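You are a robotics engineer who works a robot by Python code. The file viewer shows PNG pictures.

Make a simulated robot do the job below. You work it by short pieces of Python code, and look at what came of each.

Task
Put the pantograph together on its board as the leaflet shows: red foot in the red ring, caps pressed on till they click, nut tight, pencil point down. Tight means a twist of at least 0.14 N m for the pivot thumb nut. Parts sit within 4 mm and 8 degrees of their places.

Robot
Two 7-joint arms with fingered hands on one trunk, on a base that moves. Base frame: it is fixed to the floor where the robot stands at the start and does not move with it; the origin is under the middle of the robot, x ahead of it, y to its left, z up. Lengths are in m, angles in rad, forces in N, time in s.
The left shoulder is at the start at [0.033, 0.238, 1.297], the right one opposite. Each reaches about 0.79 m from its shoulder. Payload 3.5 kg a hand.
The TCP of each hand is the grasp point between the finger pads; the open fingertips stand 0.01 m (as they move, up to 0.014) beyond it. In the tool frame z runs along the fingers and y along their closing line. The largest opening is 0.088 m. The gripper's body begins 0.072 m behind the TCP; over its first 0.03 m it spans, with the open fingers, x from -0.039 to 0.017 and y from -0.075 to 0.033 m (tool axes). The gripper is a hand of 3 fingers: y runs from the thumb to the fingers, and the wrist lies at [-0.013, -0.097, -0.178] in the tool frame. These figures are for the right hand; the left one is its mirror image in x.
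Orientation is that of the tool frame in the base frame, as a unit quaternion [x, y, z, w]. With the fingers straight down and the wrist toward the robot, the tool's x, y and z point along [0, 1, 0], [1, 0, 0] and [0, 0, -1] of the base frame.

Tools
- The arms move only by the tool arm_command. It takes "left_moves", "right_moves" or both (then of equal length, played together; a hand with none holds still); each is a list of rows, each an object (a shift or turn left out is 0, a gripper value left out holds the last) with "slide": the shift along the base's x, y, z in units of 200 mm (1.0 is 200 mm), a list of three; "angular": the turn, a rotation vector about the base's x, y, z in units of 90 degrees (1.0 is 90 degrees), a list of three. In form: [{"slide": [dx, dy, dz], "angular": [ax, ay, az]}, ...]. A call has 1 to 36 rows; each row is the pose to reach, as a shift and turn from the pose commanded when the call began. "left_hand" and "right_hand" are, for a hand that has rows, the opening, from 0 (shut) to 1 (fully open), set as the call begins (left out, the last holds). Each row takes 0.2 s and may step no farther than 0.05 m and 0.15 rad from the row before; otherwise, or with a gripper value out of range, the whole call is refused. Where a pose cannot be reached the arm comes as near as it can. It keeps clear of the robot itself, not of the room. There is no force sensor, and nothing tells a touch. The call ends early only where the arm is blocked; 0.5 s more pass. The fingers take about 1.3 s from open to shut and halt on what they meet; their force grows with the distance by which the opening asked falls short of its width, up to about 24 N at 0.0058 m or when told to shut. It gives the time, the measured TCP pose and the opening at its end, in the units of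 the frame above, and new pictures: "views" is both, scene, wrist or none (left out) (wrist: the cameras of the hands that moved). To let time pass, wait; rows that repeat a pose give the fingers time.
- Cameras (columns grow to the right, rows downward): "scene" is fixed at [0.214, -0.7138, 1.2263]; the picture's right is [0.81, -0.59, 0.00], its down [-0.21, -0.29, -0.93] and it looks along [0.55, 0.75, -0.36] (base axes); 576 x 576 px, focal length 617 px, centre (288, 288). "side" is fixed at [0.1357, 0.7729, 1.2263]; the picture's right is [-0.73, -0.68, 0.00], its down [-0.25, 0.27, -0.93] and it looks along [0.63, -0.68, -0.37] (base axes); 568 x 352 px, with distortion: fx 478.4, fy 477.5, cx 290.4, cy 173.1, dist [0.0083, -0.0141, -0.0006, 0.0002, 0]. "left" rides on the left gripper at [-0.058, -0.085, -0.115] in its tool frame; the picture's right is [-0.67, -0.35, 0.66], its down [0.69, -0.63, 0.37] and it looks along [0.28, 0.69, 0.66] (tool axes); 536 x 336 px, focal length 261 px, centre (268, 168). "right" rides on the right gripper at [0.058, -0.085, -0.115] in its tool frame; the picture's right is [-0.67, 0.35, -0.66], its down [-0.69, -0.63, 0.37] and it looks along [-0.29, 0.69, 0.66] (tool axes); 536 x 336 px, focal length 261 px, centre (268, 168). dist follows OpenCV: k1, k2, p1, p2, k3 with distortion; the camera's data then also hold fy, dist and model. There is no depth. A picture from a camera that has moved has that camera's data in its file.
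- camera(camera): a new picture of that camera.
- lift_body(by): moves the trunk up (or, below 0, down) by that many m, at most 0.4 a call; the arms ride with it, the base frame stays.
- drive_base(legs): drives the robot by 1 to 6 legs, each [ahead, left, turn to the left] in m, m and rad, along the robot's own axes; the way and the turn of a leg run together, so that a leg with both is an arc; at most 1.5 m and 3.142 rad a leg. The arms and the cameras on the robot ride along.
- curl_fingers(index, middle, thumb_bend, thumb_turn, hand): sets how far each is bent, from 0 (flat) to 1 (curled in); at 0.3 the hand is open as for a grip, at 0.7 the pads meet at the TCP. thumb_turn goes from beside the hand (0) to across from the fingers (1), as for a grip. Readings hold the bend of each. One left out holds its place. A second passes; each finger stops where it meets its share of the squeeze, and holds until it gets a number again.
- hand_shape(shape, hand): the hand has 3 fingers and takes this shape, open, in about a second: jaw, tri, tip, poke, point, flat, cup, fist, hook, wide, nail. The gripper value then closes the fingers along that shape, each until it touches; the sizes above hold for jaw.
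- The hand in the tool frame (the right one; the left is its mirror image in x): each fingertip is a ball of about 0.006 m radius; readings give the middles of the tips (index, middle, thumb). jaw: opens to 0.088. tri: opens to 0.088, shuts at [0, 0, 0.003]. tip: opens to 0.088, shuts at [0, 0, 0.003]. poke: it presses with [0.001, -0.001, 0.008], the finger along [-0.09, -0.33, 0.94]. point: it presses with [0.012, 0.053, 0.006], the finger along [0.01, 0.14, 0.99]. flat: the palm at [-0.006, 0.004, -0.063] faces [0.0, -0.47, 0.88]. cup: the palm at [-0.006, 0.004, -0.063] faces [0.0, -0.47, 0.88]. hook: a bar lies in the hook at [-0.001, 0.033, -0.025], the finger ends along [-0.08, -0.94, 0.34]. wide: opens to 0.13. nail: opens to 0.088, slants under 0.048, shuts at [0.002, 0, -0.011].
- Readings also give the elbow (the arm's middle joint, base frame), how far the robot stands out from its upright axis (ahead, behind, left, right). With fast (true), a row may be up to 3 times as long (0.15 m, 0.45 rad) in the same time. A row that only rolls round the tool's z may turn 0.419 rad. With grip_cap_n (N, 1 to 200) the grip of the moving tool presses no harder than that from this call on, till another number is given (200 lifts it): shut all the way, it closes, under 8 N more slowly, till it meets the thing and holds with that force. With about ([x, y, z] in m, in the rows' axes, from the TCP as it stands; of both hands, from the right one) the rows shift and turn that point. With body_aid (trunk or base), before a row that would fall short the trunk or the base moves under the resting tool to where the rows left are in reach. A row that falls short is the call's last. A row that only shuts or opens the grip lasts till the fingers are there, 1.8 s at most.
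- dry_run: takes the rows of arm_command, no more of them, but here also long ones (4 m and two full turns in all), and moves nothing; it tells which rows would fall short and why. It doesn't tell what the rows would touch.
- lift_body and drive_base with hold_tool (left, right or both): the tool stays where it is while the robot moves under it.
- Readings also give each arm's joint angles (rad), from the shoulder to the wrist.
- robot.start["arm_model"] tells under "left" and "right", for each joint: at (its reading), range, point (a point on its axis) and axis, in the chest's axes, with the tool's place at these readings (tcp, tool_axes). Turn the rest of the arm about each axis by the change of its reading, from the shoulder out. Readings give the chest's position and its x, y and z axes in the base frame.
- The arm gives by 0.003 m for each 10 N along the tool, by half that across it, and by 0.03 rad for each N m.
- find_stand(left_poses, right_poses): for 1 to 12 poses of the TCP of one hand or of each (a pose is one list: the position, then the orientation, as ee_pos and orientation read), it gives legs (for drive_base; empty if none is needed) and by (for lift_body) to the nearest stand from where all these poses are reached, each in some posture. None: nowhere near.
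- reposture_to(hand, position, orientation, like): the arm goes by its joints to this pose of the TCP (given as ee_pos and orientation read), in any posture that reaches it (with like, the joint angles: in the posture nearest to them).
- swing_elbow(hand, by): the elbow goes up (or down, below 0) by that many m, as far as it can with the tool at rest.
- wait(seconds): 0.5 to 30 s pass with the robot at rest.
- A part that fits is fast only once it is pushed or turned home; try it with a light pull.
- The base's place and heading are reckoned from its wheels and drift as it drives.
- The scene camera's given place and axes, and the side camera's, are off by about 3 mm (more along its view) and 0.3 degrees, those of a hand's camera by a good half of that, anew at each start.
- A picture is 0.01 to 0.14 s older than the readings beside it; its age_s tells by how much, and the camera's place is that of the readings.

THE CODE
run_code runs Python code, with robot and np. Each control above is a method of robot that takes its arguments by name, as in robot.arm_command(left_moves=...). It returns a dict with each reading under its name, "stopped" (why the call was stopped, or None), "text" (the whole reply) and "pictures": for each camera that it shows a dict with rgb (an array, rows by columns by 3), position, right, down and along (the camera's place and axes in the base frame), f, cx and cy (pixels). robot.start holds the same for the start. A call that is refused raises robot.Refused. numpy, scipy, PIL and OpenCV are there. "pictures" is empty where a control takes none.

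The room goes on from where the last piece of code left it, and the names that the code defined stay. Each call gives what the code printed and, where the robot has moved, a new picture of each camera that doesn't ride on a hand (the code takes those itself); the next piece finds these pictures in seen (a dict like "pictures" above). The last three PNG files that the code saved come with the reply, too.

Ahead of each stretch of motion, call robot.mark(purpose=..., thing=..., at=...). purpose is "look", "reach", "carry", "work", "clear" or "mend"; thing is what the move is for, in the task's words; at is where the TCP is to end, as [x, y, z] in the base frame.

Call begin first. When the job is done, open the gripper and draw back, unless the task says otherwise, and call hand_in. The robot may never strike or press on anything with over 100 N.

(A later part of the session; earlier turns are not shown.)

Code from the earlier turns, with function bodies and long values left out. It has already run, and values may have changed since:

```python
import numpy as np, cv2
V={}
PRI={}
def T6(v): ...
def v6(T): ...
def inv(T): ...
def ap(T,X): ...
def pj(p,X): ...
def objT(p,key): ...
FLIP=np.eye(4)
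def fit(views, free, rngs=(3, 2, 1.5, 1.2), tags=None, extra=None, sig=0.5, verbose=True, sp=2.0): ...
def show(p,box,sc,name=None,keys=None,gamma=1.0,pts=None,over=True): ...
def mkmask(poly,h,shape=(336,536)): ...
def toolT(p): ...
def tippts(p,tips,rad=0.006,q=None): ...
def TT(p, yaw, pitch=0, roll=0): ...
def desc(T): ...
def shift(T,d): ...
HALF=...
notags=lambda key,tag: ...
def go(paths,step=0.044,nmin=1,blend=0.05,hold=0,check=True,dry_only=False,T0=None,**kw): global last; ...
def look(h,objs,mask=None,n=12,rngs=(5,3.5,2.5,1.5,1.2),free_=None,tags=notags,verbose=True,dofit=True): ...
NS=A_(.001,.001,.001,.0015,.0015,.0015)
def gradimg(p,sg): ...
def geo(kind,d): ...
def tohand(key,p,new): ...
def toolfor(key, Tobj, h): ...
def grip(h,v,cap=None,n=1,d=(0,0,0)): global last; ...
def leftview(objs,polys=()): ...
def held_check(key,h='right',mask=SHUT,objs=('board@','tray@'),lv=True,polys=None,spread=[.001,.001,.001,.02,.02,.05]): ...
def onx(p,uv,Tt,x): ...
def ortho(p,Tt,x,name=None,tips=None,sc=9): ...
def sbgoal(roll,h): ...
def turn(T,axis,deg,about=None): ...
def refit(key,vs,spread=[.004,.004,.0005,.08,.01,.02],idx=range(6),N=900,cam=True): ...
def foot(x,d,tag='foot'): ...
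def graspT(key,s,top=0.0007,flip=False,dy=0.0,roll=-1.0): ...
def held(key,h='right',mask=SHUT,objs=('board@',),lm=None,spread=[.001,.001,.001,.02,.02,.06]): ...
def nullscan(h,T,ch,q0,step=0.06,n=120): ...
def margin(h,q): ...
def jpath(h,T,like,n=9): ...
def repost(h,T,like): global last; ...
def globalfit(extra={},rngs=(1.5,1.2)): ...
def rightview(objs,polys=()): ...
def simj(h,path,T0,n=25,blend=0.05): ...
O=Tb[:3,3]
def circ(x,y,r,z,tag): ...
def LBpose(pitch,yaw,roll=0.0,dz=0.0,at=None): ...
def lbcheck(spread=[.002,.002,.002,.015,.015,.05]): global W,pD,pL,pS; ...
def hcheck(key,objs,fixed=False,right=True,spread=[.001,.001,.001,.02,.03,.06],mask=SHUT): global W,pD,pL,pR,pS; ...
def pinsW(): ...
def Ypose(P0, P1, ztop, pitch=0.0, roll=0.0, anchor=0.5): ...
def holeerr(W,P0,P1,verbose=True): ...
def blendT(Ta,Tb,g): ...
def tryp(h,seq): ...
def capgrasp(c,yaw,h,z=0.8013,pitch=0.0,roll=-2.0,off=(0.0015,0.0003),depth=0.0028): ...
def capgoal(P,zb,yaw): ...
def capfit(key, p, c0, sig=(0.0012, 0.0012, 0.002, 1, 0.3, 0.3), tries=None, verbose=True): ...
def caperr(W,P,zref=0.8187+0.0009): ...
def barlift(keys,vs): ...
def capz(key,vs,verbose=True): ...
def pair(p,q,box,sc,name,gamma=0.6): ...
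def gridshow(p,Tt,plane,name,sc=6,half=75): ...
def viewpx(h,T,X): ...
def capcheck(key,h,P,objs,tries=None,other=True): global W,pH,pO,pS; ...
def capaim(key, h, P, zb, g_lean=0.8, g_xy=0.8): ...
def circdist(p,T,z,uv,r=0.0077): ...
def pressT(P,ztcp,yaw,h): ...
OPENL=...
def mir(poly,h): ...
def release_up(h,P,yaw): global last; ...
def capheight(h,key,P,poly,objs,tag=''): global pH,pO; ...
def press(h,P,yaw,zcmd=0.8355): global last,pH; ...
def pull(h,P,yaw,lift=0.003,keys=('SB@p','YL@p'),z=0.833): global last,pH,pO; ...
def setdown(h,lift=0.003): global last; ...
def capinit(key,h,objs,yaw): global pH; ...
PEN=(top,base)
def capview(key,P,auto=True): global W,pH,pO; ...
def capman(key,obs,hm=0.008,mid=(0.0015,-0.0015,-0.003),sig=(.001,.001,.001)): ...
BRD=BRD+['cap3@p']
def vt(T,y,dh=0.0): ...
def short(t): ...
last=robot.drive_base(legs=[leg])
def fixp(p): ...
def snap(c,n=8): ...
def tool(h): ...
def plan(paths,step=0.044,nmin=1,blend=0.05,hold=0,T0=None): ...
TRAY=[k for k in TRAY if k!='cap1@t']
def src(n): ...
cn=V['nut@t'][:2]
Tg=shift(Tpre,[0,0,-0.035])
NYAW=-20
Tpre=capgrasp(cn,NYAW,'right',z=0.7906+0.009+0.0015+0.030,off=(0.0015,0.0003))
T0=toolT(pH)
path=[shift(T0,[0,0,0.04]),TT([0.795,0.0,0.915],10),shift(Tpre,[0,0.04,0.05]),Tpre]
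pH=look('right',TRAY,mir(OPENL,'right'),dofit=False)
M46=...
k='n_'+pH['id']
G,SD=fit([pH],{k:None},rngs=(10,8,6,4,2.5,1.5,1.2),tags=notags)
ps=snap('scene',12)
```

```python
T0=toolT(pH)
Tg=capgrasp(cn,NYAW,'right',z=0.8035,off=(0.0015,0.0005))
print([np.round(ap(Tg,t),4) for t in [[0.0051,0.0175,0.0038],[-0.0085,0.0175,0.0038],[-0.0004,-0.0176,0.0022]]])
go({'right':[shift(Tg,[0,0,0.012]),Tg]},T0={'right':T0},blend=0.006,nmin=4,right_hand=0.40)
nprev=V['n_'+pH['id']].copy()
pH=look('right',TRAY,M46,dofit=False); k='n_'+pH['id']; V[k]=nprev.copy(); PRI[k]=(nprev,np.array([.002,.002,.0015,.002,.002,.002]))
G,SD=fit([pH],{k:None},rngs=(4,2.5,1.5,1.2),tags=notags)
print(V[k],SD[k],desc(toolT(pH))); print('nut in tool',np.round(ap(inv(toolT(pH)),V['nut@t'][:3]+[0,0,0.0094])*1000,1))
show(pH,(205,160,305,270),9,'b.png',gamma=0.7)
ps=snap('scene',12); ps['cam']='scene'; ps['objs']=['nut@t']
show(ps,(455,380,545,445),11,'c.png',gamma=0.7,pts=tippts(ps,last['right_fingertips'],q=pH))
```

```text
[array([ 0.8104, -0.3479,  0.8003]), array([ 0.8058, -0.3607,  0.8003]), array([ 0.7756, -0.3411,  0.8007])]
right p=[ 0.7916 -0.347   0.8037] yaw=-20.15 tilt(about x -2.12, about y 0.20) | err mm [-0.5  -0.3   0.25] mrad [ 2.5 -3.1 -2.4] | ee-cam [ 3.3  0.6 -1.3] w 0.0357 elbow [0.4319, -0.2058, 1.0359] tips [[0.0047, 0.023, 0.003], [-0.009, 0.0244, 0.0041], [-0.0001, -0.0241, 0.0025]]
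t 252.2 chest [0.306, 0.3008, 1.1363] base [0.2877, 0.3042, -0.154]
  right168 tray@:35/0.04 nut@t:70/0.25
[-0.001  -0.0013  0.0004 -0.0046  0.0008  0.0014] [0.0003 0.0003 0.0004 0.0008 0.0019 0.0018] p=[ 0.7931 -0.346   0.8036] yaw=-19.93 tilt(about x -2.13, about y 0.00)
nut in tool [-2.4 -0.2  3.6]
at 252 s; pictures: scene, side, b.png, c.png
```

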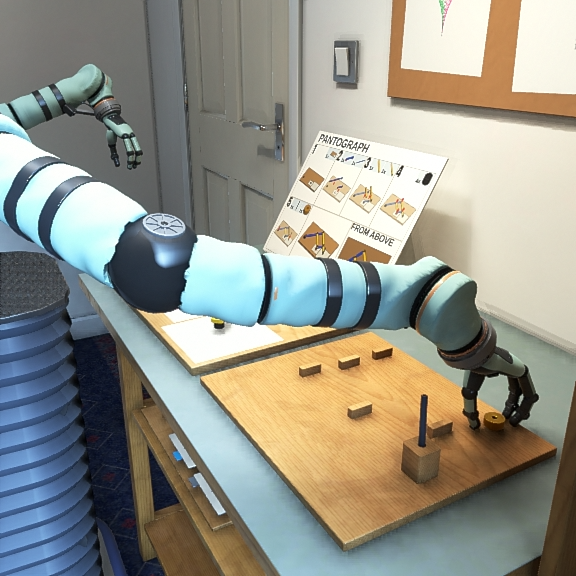

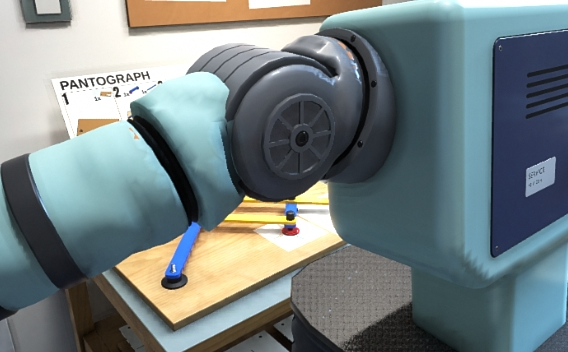

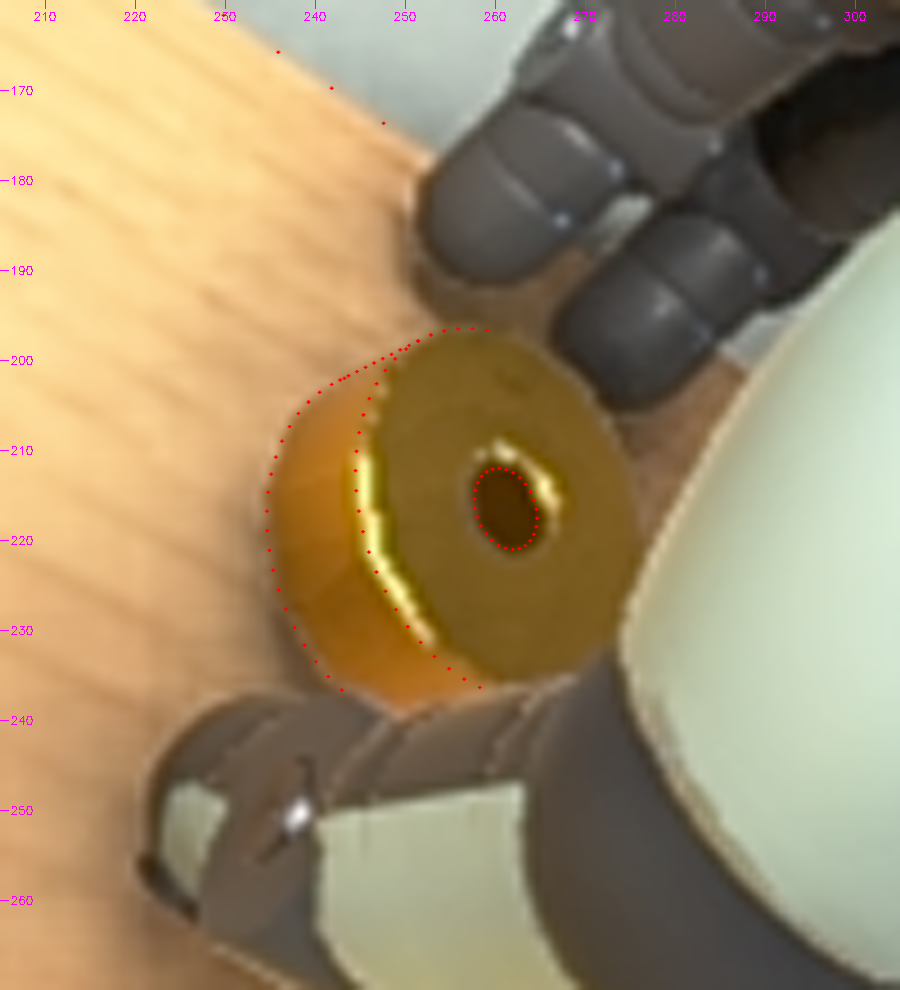

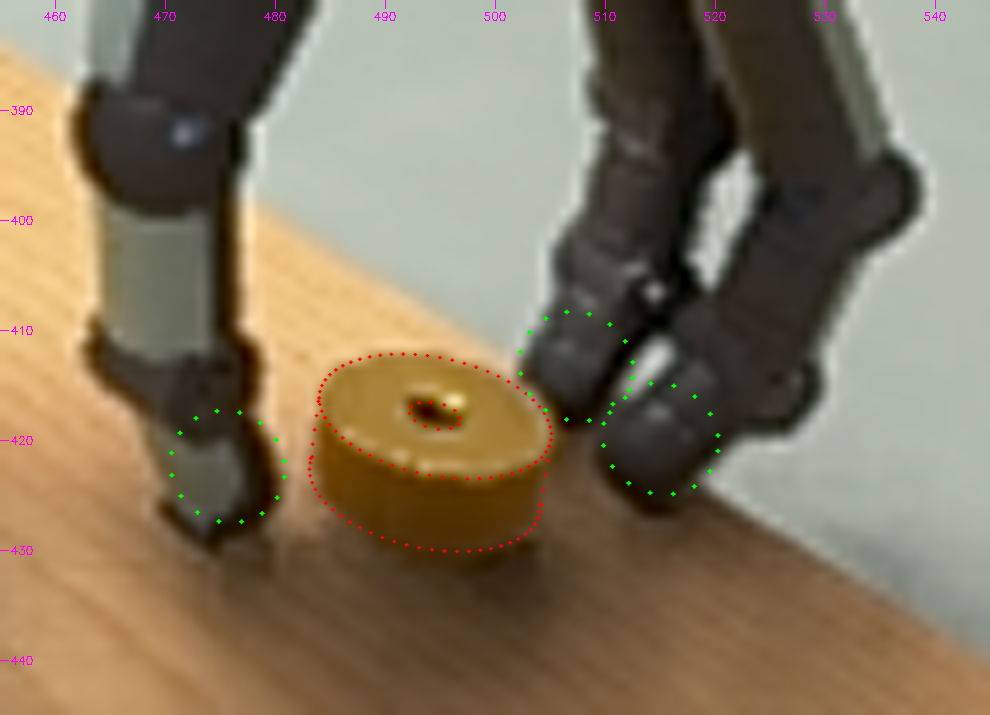

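```python
grip('right',0.225,cap=8,n=3)
MN_=[(226,238),(243,229),(268,230),(275,222),(279,210),(266,203),(258,199),(250,190),(252,176),(272,150),(335,110),(400,110),(536,150),(536,336),(430,336),(360,240),(305,285),(255,283),(224,262)]
nprev=V['n_'+pH['id']].copy()
pH=look('right',TRAY,MN_,dofit=False); k='n_'+pH['id']; V[k]=nprev.copy(); PRI[k]=(nprev,np.array([.0005,.0005,.0005,.001,.001,.001]))
show(pH,(205,160,305,270),9,'b.png',gamma=0.7,keys=[],pts=MN_)
show(pH,(205,160,305,270),9,'a.png',gamma=0.7)
ps=snap('scene',12); ps['cam']='scene'; ps['objs']=['nut@t']
show(ps,(455,380,545,445),11,'c.png',gamma=0.7,pts=tippts(ps,last['right_fingertips'],q=pH))
```

```text
grip right 0.0181 [[0.0051, 0.0139, 0.0026], [-0.0105, 0.015, 0.0039], [0.0, -0.0158, 0.0016]] None t 254.1
at 254 s; pictures: scene, side, b.png, a.png, c.png
```

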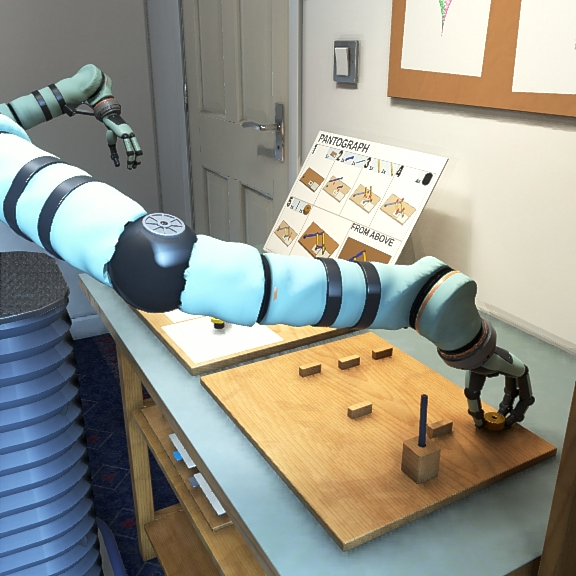

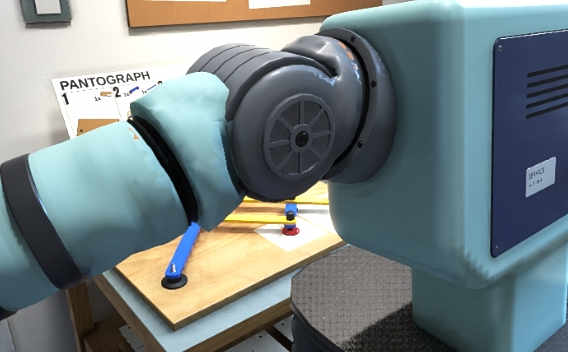

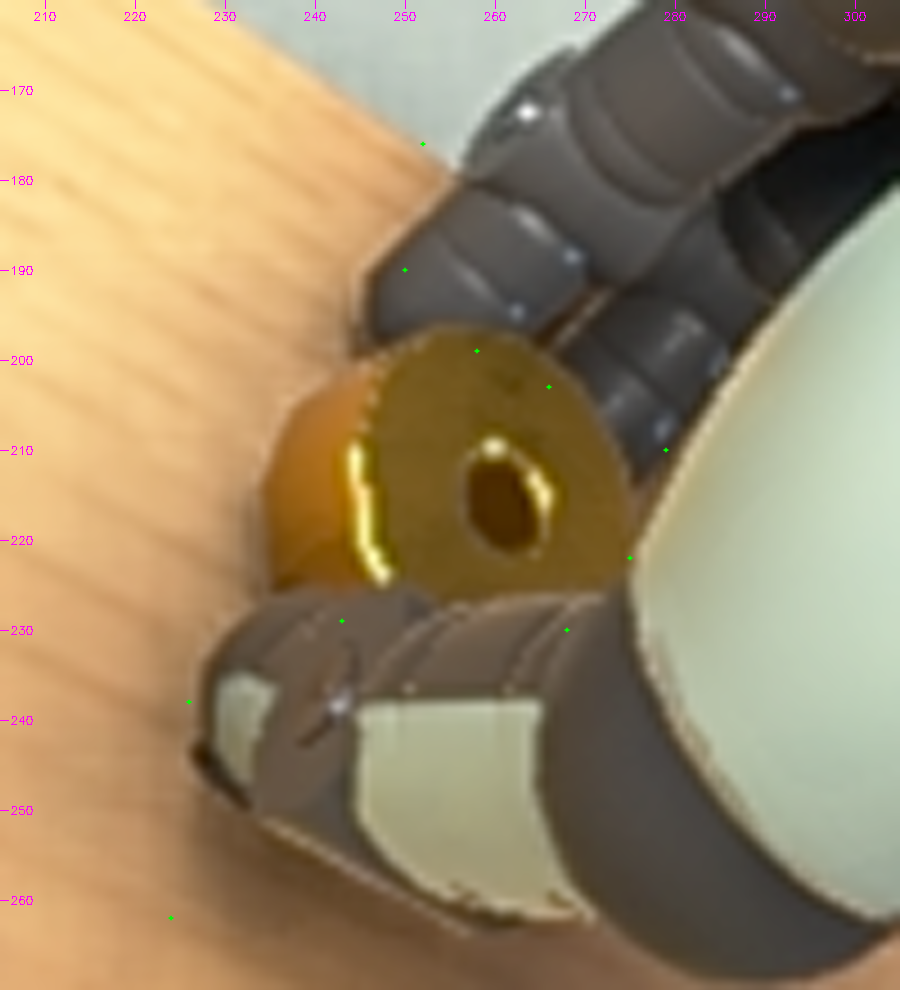

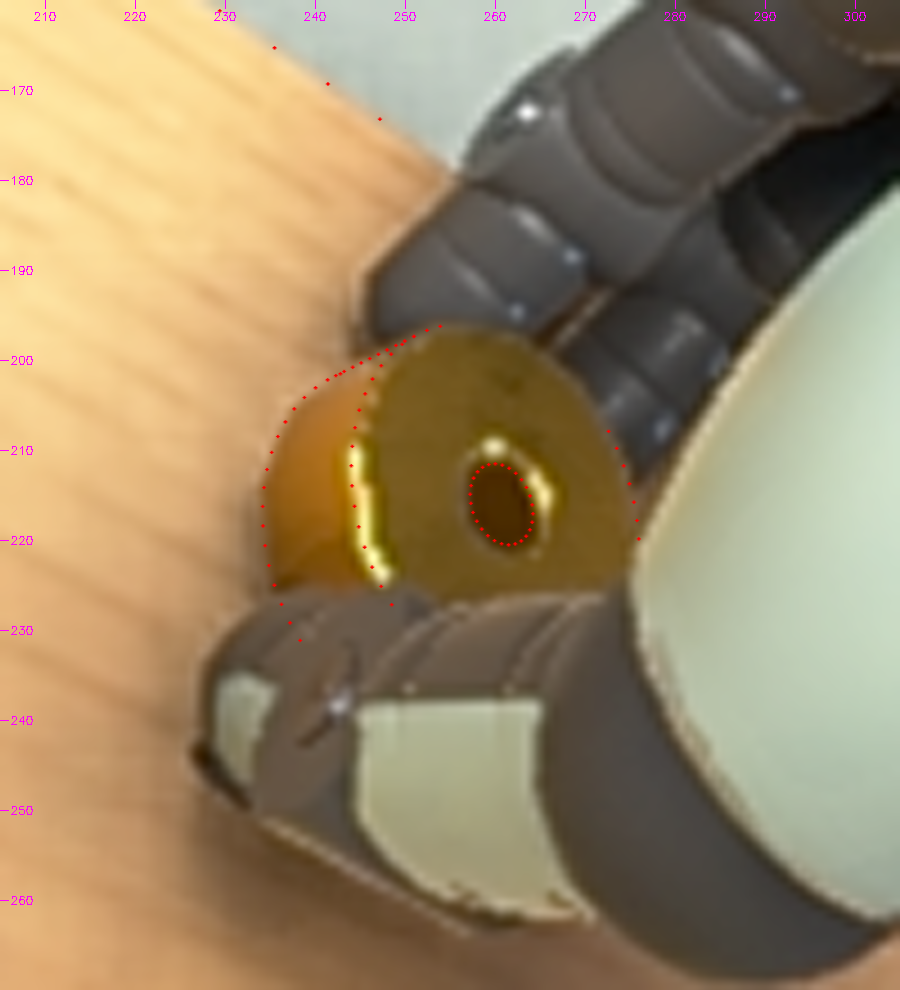

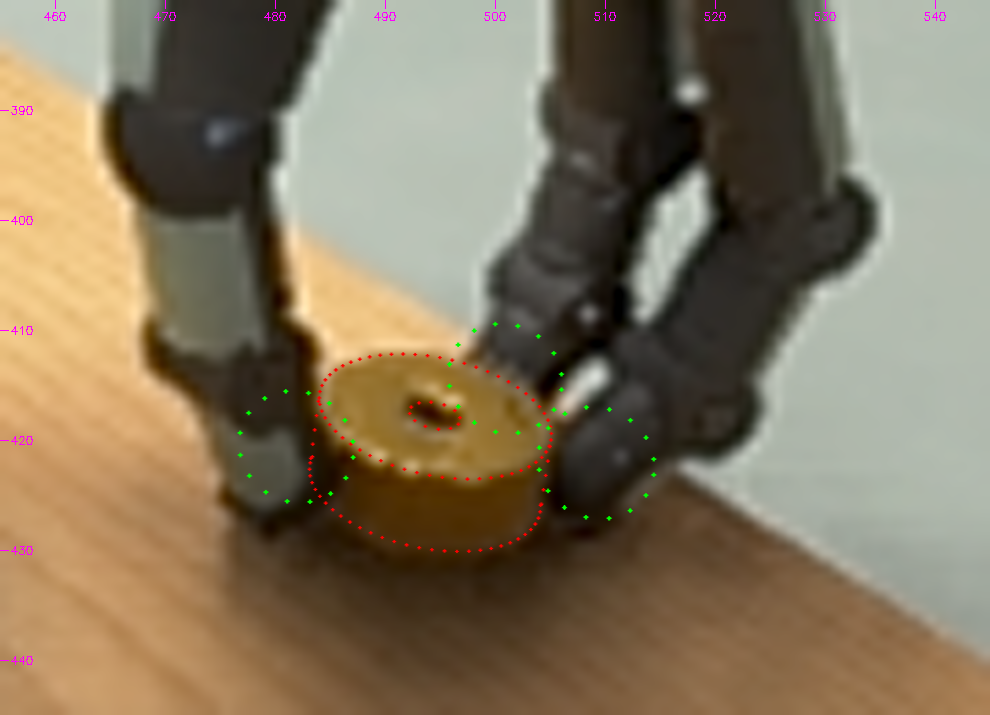

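```python
MN_=[(225,236),(235,223),(252,223),(258,225),(273,224),(277,218),(278,213),(272,203),(264,196),(256,194),(245,197),(243,190),(252,176),(272,150),(335,110),(400,110),(536,150),(536,336),(430,336),(360,240),(305,285),(255,275),(224,250)]
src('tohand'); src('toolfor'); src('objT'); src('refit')
tohand('nut@t',pH,'nut@R'); print(V['nut@R'])
def nutgoal(z,yaw,c=None,key='nut@R'):
    c=O if c is None else c
    Tn=T6([c[0],c[1],z,0,0,0]); T=toolfor(key,Tn,'right')
    y0=np.degrees(v6(T@FLIP.T)[3]); return turn(T,[0,0,1],yaw-y0,[c[0],c[1],z])
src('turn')
Th=nutgoal(0.836,145); print(desc(Th), O)
T0=toolT(pH)
path=[shift(T0,[0,0,0.06]),TT([0.77,-0.1,0.905],35,0,-2),TT([0.72,0.22,0.905],105,0,-2),shift(Th,[0,0,0.045]),Th]
go({'right':path},T0={'right':T0},blend=0.04,dry_only=True)
```

```text
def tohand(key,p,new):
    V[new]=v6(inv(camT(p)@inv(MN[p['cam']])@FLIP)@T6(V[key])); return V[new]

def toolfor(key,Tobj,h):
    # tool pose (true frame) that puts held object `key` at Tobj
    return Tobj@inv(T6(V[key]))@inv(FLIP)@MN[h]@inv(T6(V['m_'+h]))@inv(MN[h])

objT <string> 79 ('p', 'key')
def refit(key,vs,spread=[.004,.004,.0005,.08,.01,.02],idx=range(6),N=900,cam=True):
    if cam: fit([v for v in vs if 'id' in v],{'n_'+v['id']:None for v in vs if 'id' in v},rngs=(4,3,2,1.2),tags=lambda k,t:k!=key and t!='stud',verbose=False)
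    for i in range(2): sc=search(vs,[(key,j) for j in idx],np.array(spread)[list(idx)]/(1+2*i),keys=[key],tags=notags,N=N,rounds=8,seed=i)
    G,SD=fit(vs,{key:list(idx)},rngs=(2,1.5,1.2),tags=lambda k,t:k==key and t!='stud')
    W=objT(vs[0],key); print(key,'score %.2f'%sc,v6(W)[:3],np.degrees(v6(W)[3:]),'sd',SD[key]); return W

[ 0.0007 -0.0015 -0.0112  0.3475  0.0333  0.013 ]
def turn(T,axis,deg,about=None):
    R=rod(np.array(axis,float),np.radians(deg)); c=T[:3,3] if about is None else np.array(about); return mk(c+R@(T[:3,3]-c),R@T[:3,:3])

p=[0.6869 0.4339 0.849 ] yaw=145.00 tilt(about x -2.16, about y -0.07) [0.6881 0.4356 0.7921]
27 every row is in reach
at 254 s; pictures: scene, side
```

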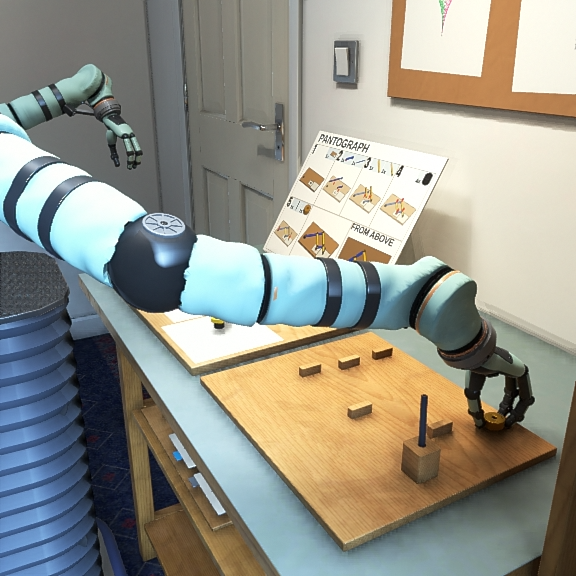

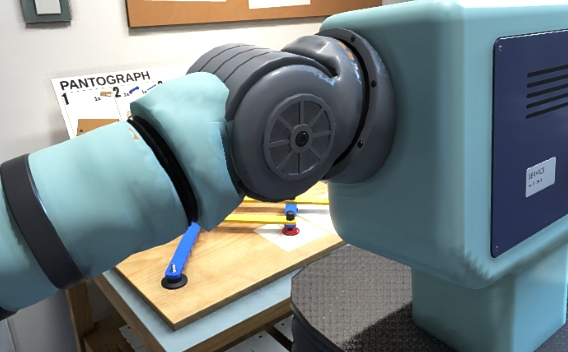

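```python
robot.mark(purpose='carry',thing='pivot thumb nut',at=[float(v) for v in nutgoal(0.818,145)[:3,3]])
pG=pH
last=robot.arm_command(right_moves=[{'slide':[0,0,z/0.2]} for z in (0.004,0.013,0.028,0.045)])
nprev=V['n_'+pH['id']].copy()
pH=look('right',TRAY[:2]+['nut@R'],MN_,dofit=False); k='n_'+pH['id']; V[k]=nprev.copy(); PRI[k]=(nprev,np.array([.002,.002,.0015,.002,.002,.002]))
fit([pH],{k:None},rngs=(4,2.5,1.5,1.2),tags=lambda k,t:k!='nut@R')
print(V[k],desc(toolT(pH)),last['right_grip_width'],last['right_fingertips'])
show(pH,(220,180,290,250),13,'a.png',gamma=0.7)
ps=snap('scene',12); ps['cam']='scene'; V['nut@w']=v6(objT(pH,'nut@R')); ps['objs']=['nut@w']; u=pj(ps,V['nut@w'][:3])
show(ps,(u[0]-30,u[1]-35,u[0]+30,u[1]+15),16,'c.png',gamma=0.7)
```

```text
right170 tray@:41/0.10
[-0.0015 -0.003   0.0006 -0.0048  0.0007  0.002 ] p=[ 0.7926 -0.3463  0.8481] yaw=-19.92 tilt(about x -2.13, about y -0.14) 0.0179 [[0.0056, 0.0148, 0.0035], [-0.0099, 0.0149, 0.0043], [0.0017, -0.0183, 0.0032]]
at 255 s; pictures: scene, side, a.png, c.png
```

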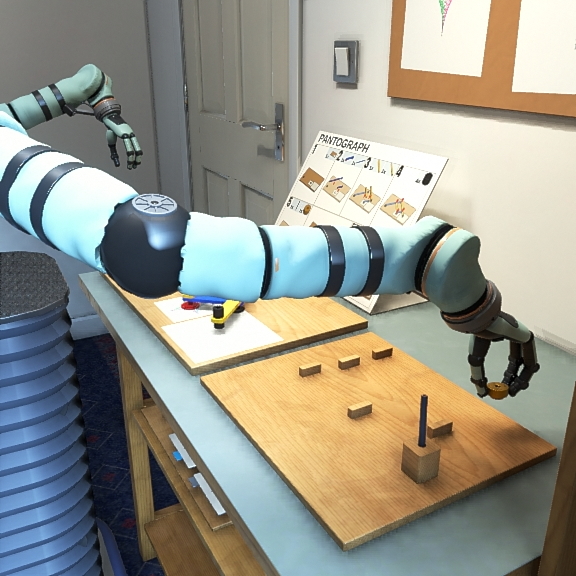

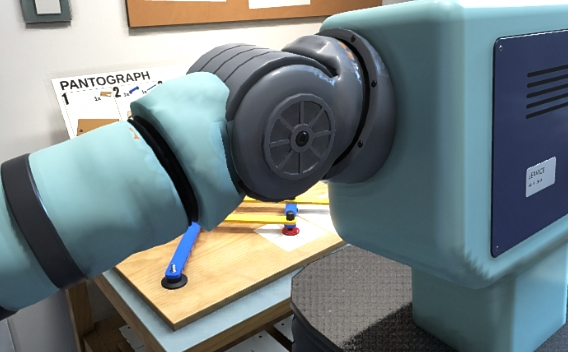

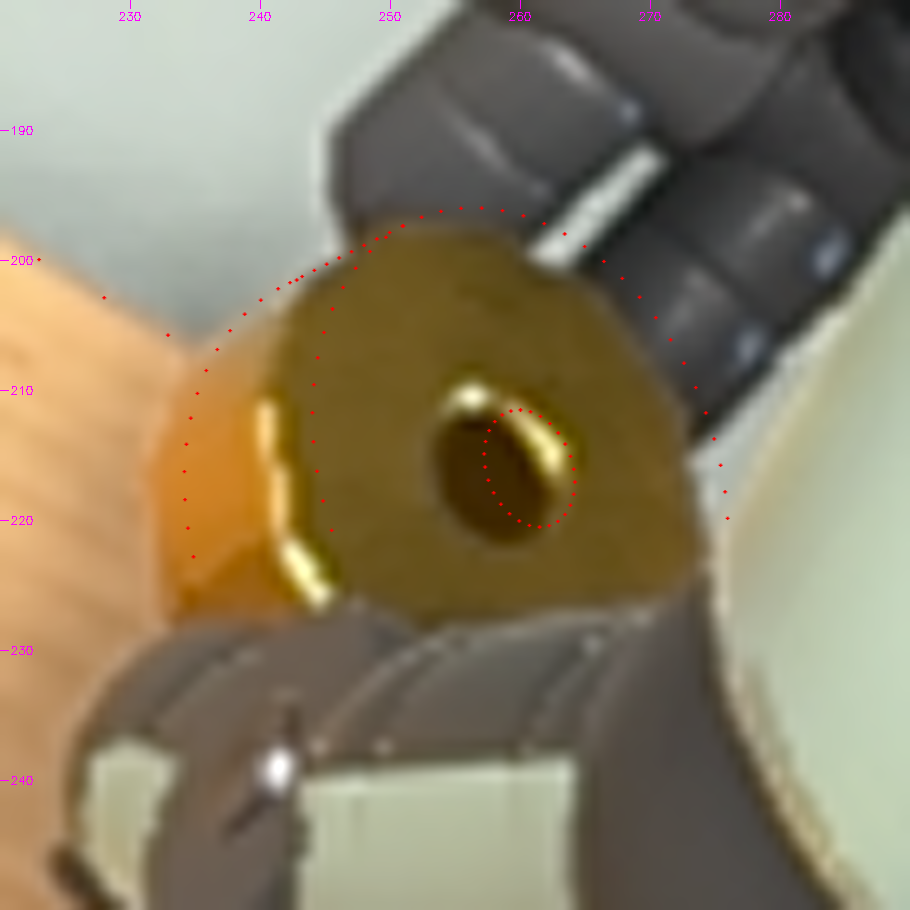

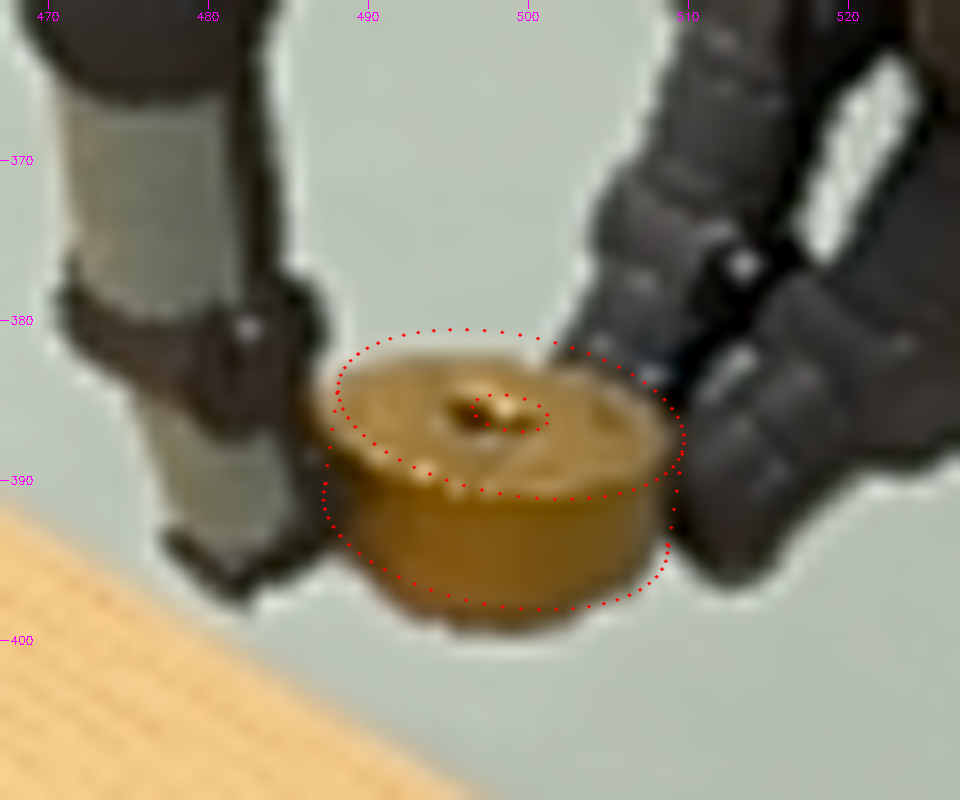

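```python
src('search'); 
MN2=[(223,238),(234,226),(250,224),(256,227),(272,225),(275,218),(277,212),(290,195),(272,150),(335,110),(400,110),(536,150),(536,336),(430,336),(360,240),(305,285),(255,275),(222,250)]
pH['mask']=mkmask(MN2,'right'); pH['objs']=TRAY[:2]+['nut@w']
ps['mask']=np.zeros((576,576),bool)
V['nut@w']=v6(objT(pH,'nut@R'))
W=refit('nut@w',[pH,ps],spread=[.002,.002,.001,.0,.08,.08],idx=[0,1,2,4,5],cam=False)
show(pH,(220,180,290,250),13,'a.png',gamma=0.7); show(ps,(u[0]-30,u[1]-35,u[0]+30,u[1]+15),16,'c.png',gamma=0.7)
```

```text
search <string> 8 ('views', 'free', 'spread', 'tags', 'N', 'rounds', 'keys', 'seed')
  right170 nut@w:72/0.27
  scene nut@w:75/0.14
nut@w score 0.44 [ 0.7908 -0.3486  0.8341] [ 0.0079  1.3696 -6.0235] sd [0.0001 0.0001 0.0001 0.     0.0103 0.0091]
at 255 s; pictures: a.png, c.png
```

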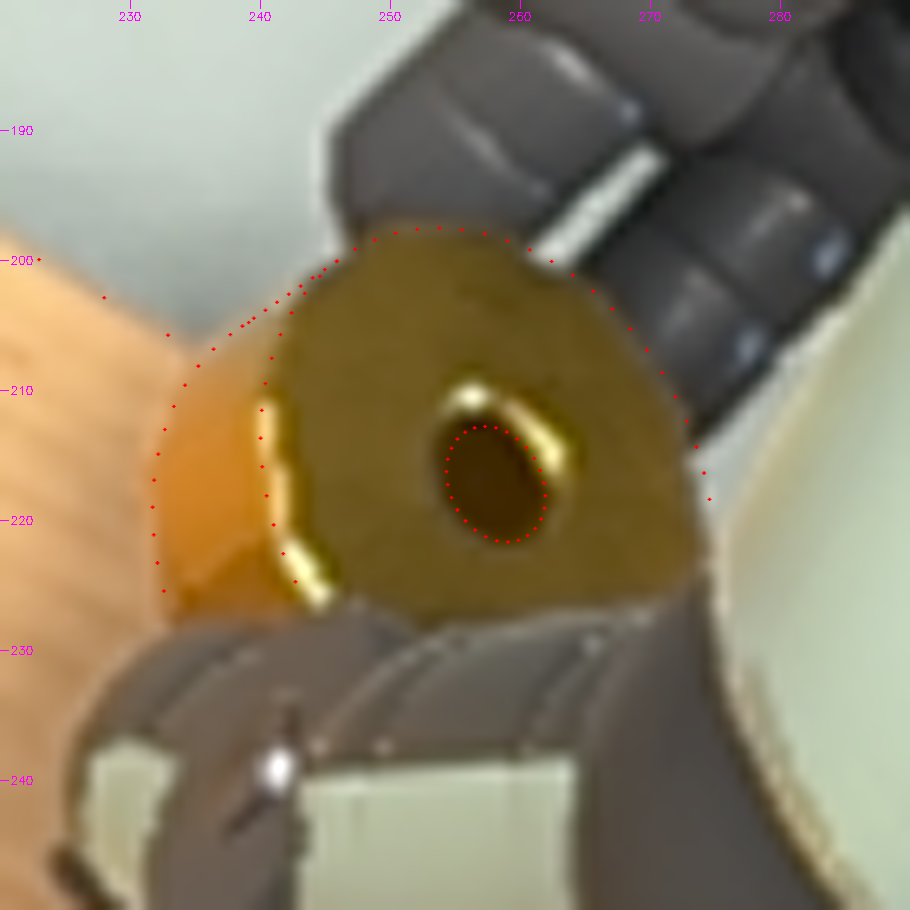

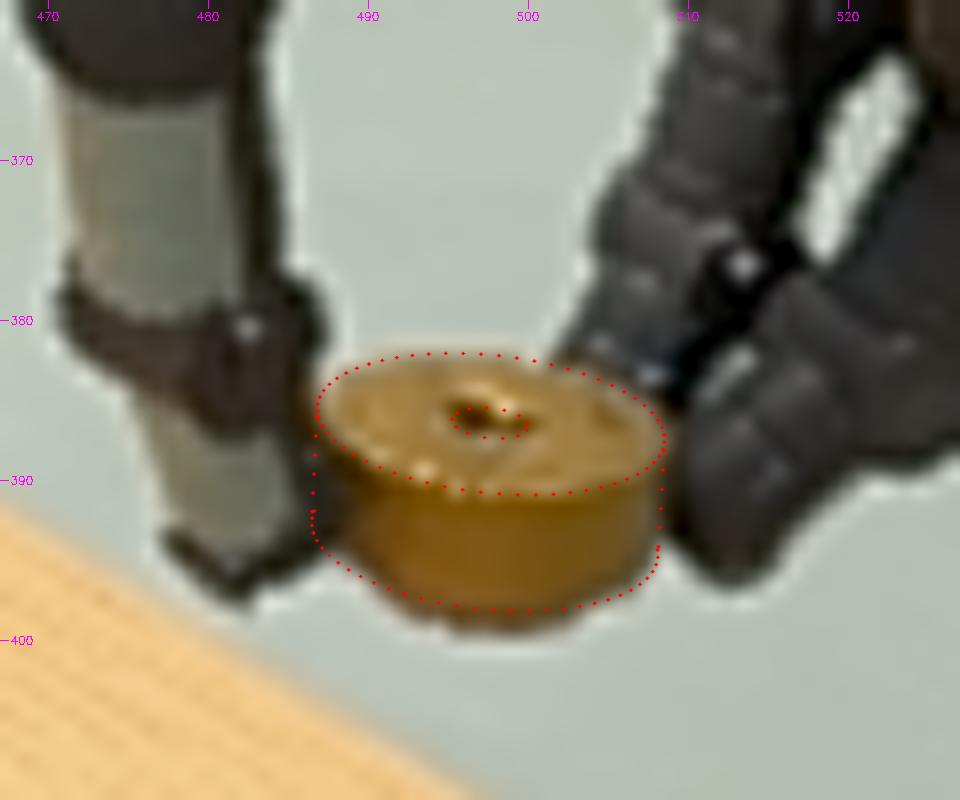

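```python
tohand('nut@w',pH,'nut@R'); print(V['nut@R'])
Th=nutgoal(0.836,143); print(desc(Th))
T0=toolT(pH)
path=[shift(T0,[-0.004,0.02,0.035]),TT([0.77,-0.1,0.905],35,0,-1),TT([0.72,0.22,0.905],103,0,1),shift(Th,[0,0,0.045]),Th]
go({'right':path},T0={'right':T0},blend=0.04)
pH=look('right',BRD+['nut@R'],MN2,dofit=False)
show(pH,(0,0,536,336),2,'a.png',gamma=0.7)
pO=leftview(BRD); show(pO,(0,0,536,336),2,'b.png',gamma=0.7)
```

```text
[-0.0003 -0.0023 -0.0121  0.3478  0.0562 -0.0911]
p=[0.6864 0.4352 0.8501] yaw=143.00 tilt(about x -1.35, about y 5.99)
right p=[0.6844 0.435  0.8507] yaw=142.62 tilt(about x -1.18, about y 6.16) | err mm [-1.99 -0.26  0.57] mrad [-4.2 -0.5 -6.6] | ee-cam [-0.9  0.7 -0.9] w 0.0174 elbow [0.5894, 0.1862, 1.071] tips [[0.0056, 0.0148, 0.0035], [-0.0099, 0.0149, 0.0043], [0.0005, -0.0175, 0.0033]]
t 261.7 chest [0.3061, 0.3038, 1.1356] base [0.2877, 0.3042, -0.154]
at 262 s; pictures: scene, side, a.png, b.png
```

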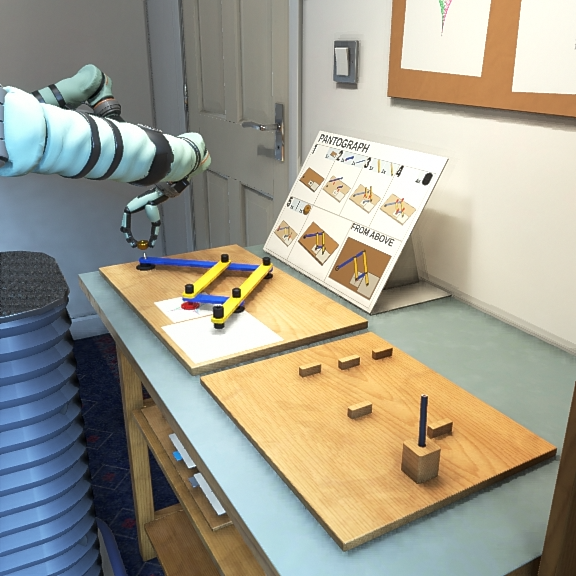

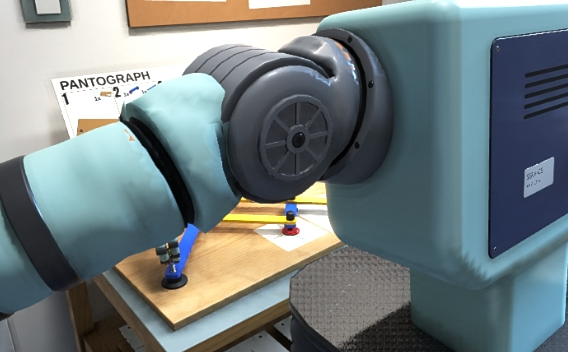

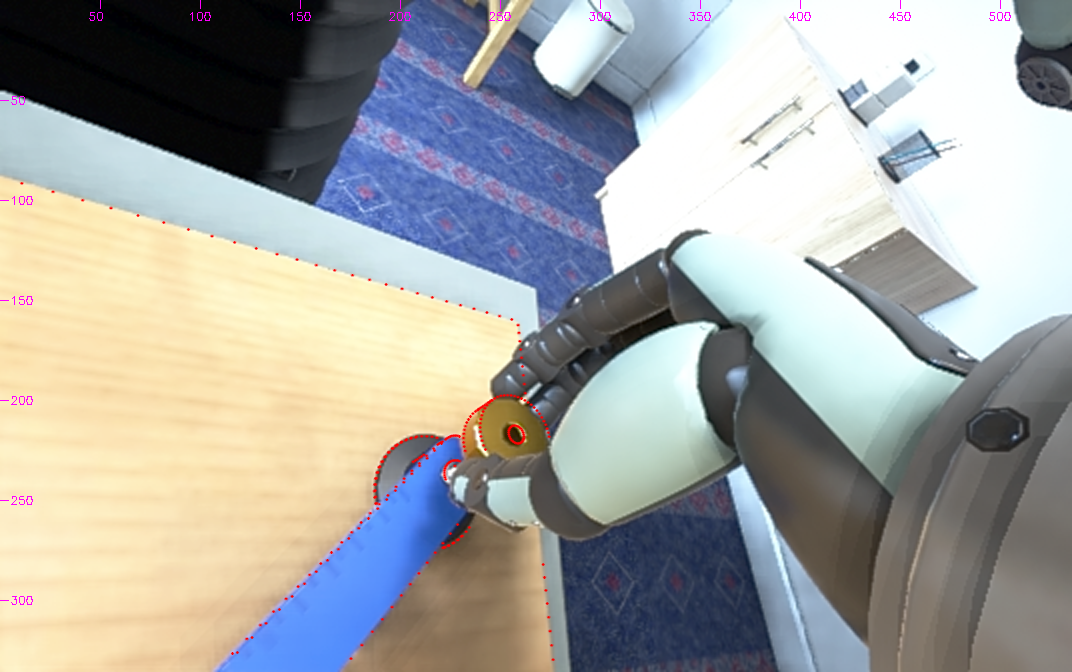

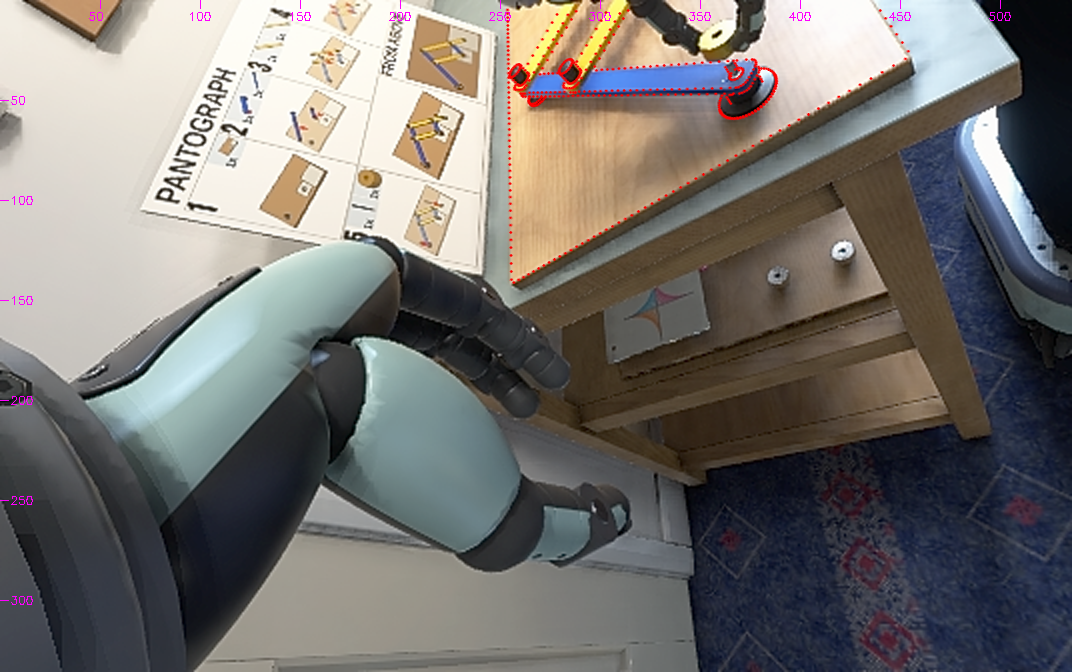

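```python
MN3=[(223,238),(234,226),(250,224),(256,227),(272,225),(275,218),(277,212),(268,198),(256,194),(245,198),(243,190),(258,165),(335,110),(400,110),(536,150),(536,336),(430,336),(360,240),(305,285),(255,275),(222,250)]
def nutviews(poly=MN3,pose=None,show_=True,fitnut=True):
    global pH,pO,ps
    pH=look('right',BRD,poly,tags=lambda k,t:t!='stud',rngs=(4,3,2,1.2))
    pH['mask']=mkmask(MN2,'right')
    pO=leftview(BRD); fit([pO],{'n_'+pO['id']:None},rngs=(3,2,1.2),tags=lambda k,t:t!='stud' and k in('board@','LB@p'),verbose=False)
    ps=snap('scene',16); ps['cam']='scene'; ps['objs']=BRD+['nut@w']; ps['mask']=np.zeros((576,576),bool)
    V['nut@w']=v6(objT(pH,'nut@R')) if pose is None else np.array(pose)
    pH['objs']=BRD+['nut@w']; pO['objs']=BRD+['nut@w']
def nutshow():
    u=pj(pH,V['nut@w'][:3]); show(pH,(185,185,285,280),9,'a.png',gamma=0.7)
    u=pj(pO,[O[0],O[1],0.825]); show(pO,(u[0]-28,max(0,u[1]-28),u[0]+28,u[1]+30),16,'b.png',gamma=0.7)
    u=pj(ps,[O[0],O[1],0.825]); show(ps,(u[0]-22,u[1]-22,u[0]+22,u[1]+22),20,'c.png',gamma=0.7)
nutviews(); print(V['nut@w'][:3]-O,np.degrees(V['nut@w'][3:])); nutshow()
```

```text
right173 board@:86/0.21 LB@p:75/0.40
right173 n [ 0.0001  0.0002 -0.0002 -0.0005  0.0006  0.0003] sd [0.0002 0.0003 0.0003 0.0009 0.0012 0.0013] p=[0.6847 0.4351 0.8509] yaw=142.63 tilt(about x -1.21, about y 6.12)
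[-0.0017 -0.0002  0.0446] [162.8261   0.0838   0.1737]
at 262 s; pictures: a.png, b.png, c.png
```

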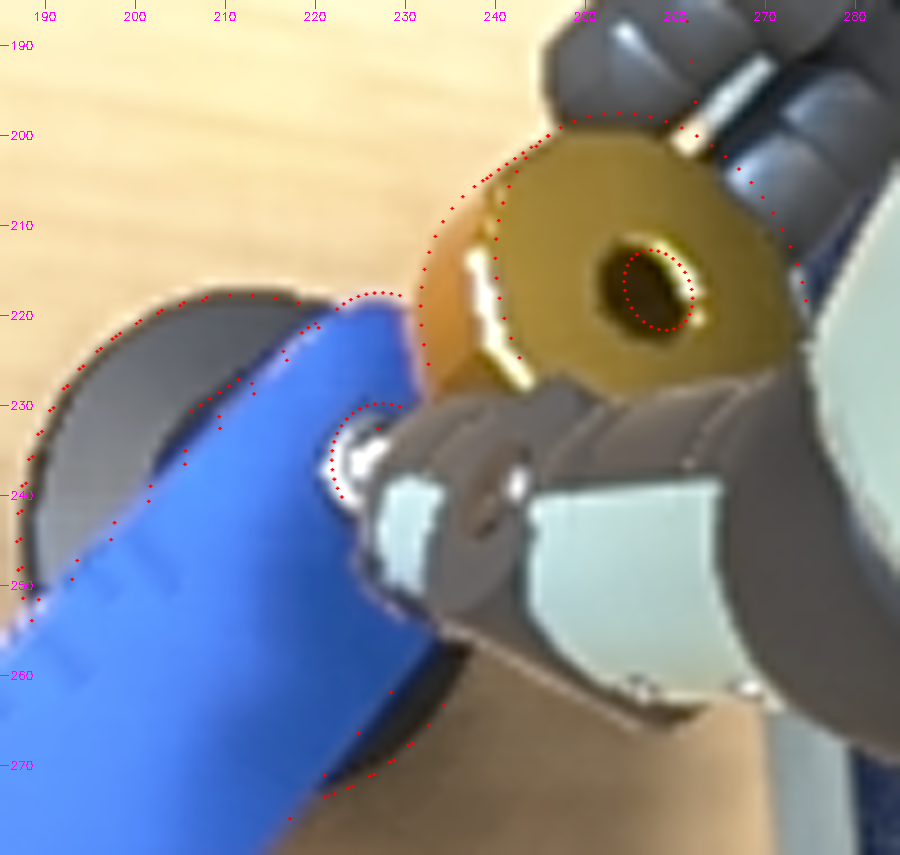

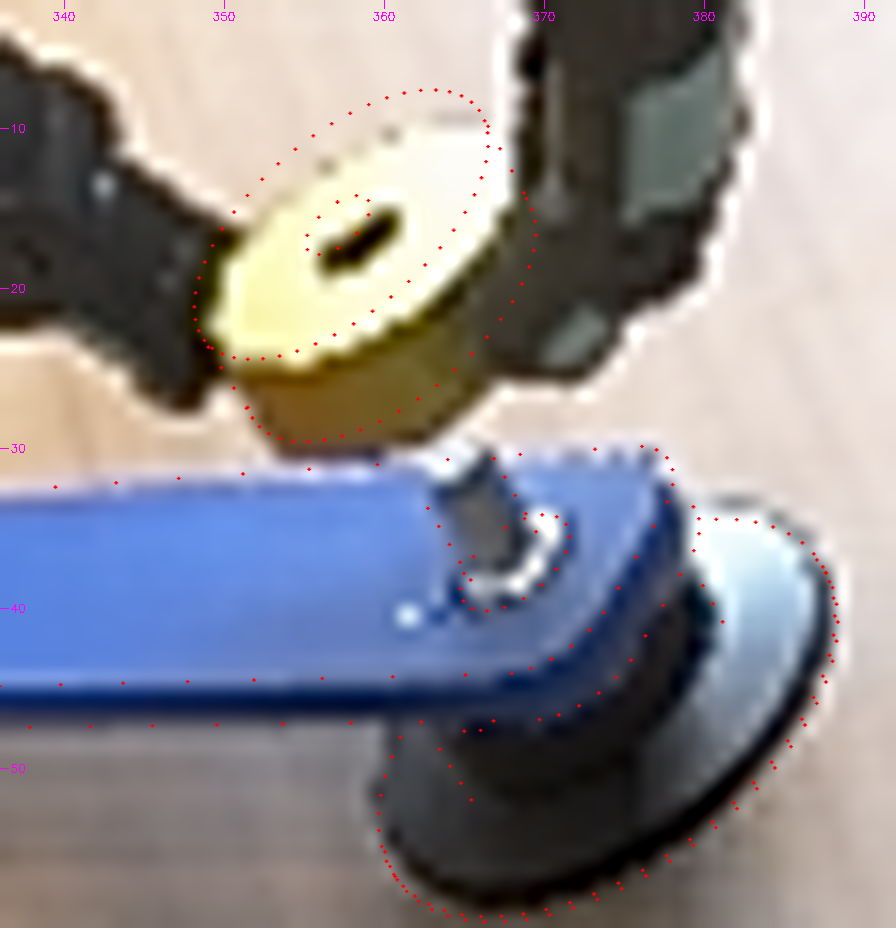

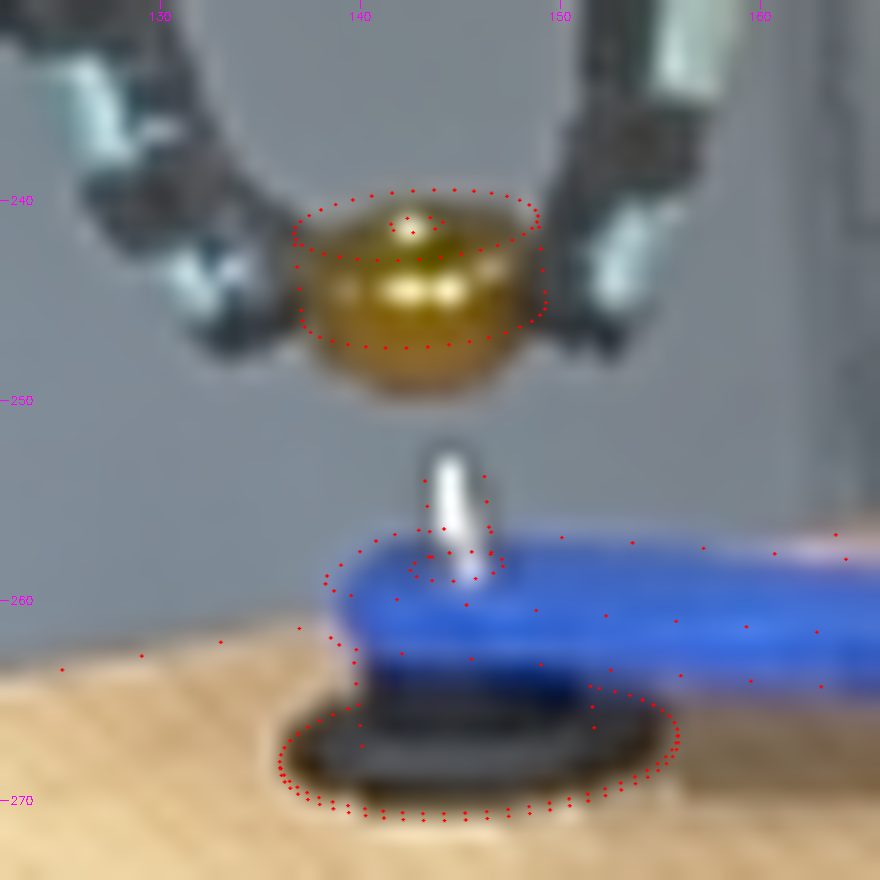

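```python
V['nut@w'][3]=0; V['nut@w'][4:]=0; V['nut@w'][2]-=0.002
mo=pO['mask'].copy()
pO['mask']=mo|mkmask([(367,0),(395,0),(395,27),(366,27),(368,16)],'right')|mkmask([(330,5),(351,15),(349,21),(351,27),(330,30)],'right')
W=refit('nut@w',[pH,pO,ps],spread=[.001,.001,.001,.0,.06,.06],idx=[0,1,2,4,5],cam=False)
print(V['nut@w'][:3]-O); nutshow()
```

```text
right173 nut@w:66/0.25
  left174 nut@w:48/0.14
  scene nut@w:47/0.30
nut@w score 0.50 [0.687  0.437  0.8341] [ 0.     -5.2062  4.905 ] sd [0.0001 0.0001 0.0001 0.     0.0135 0.0091]
[-0.001   0.0014  0.0419]
at 262 s; pictures: a.png, b.png, c.png
```

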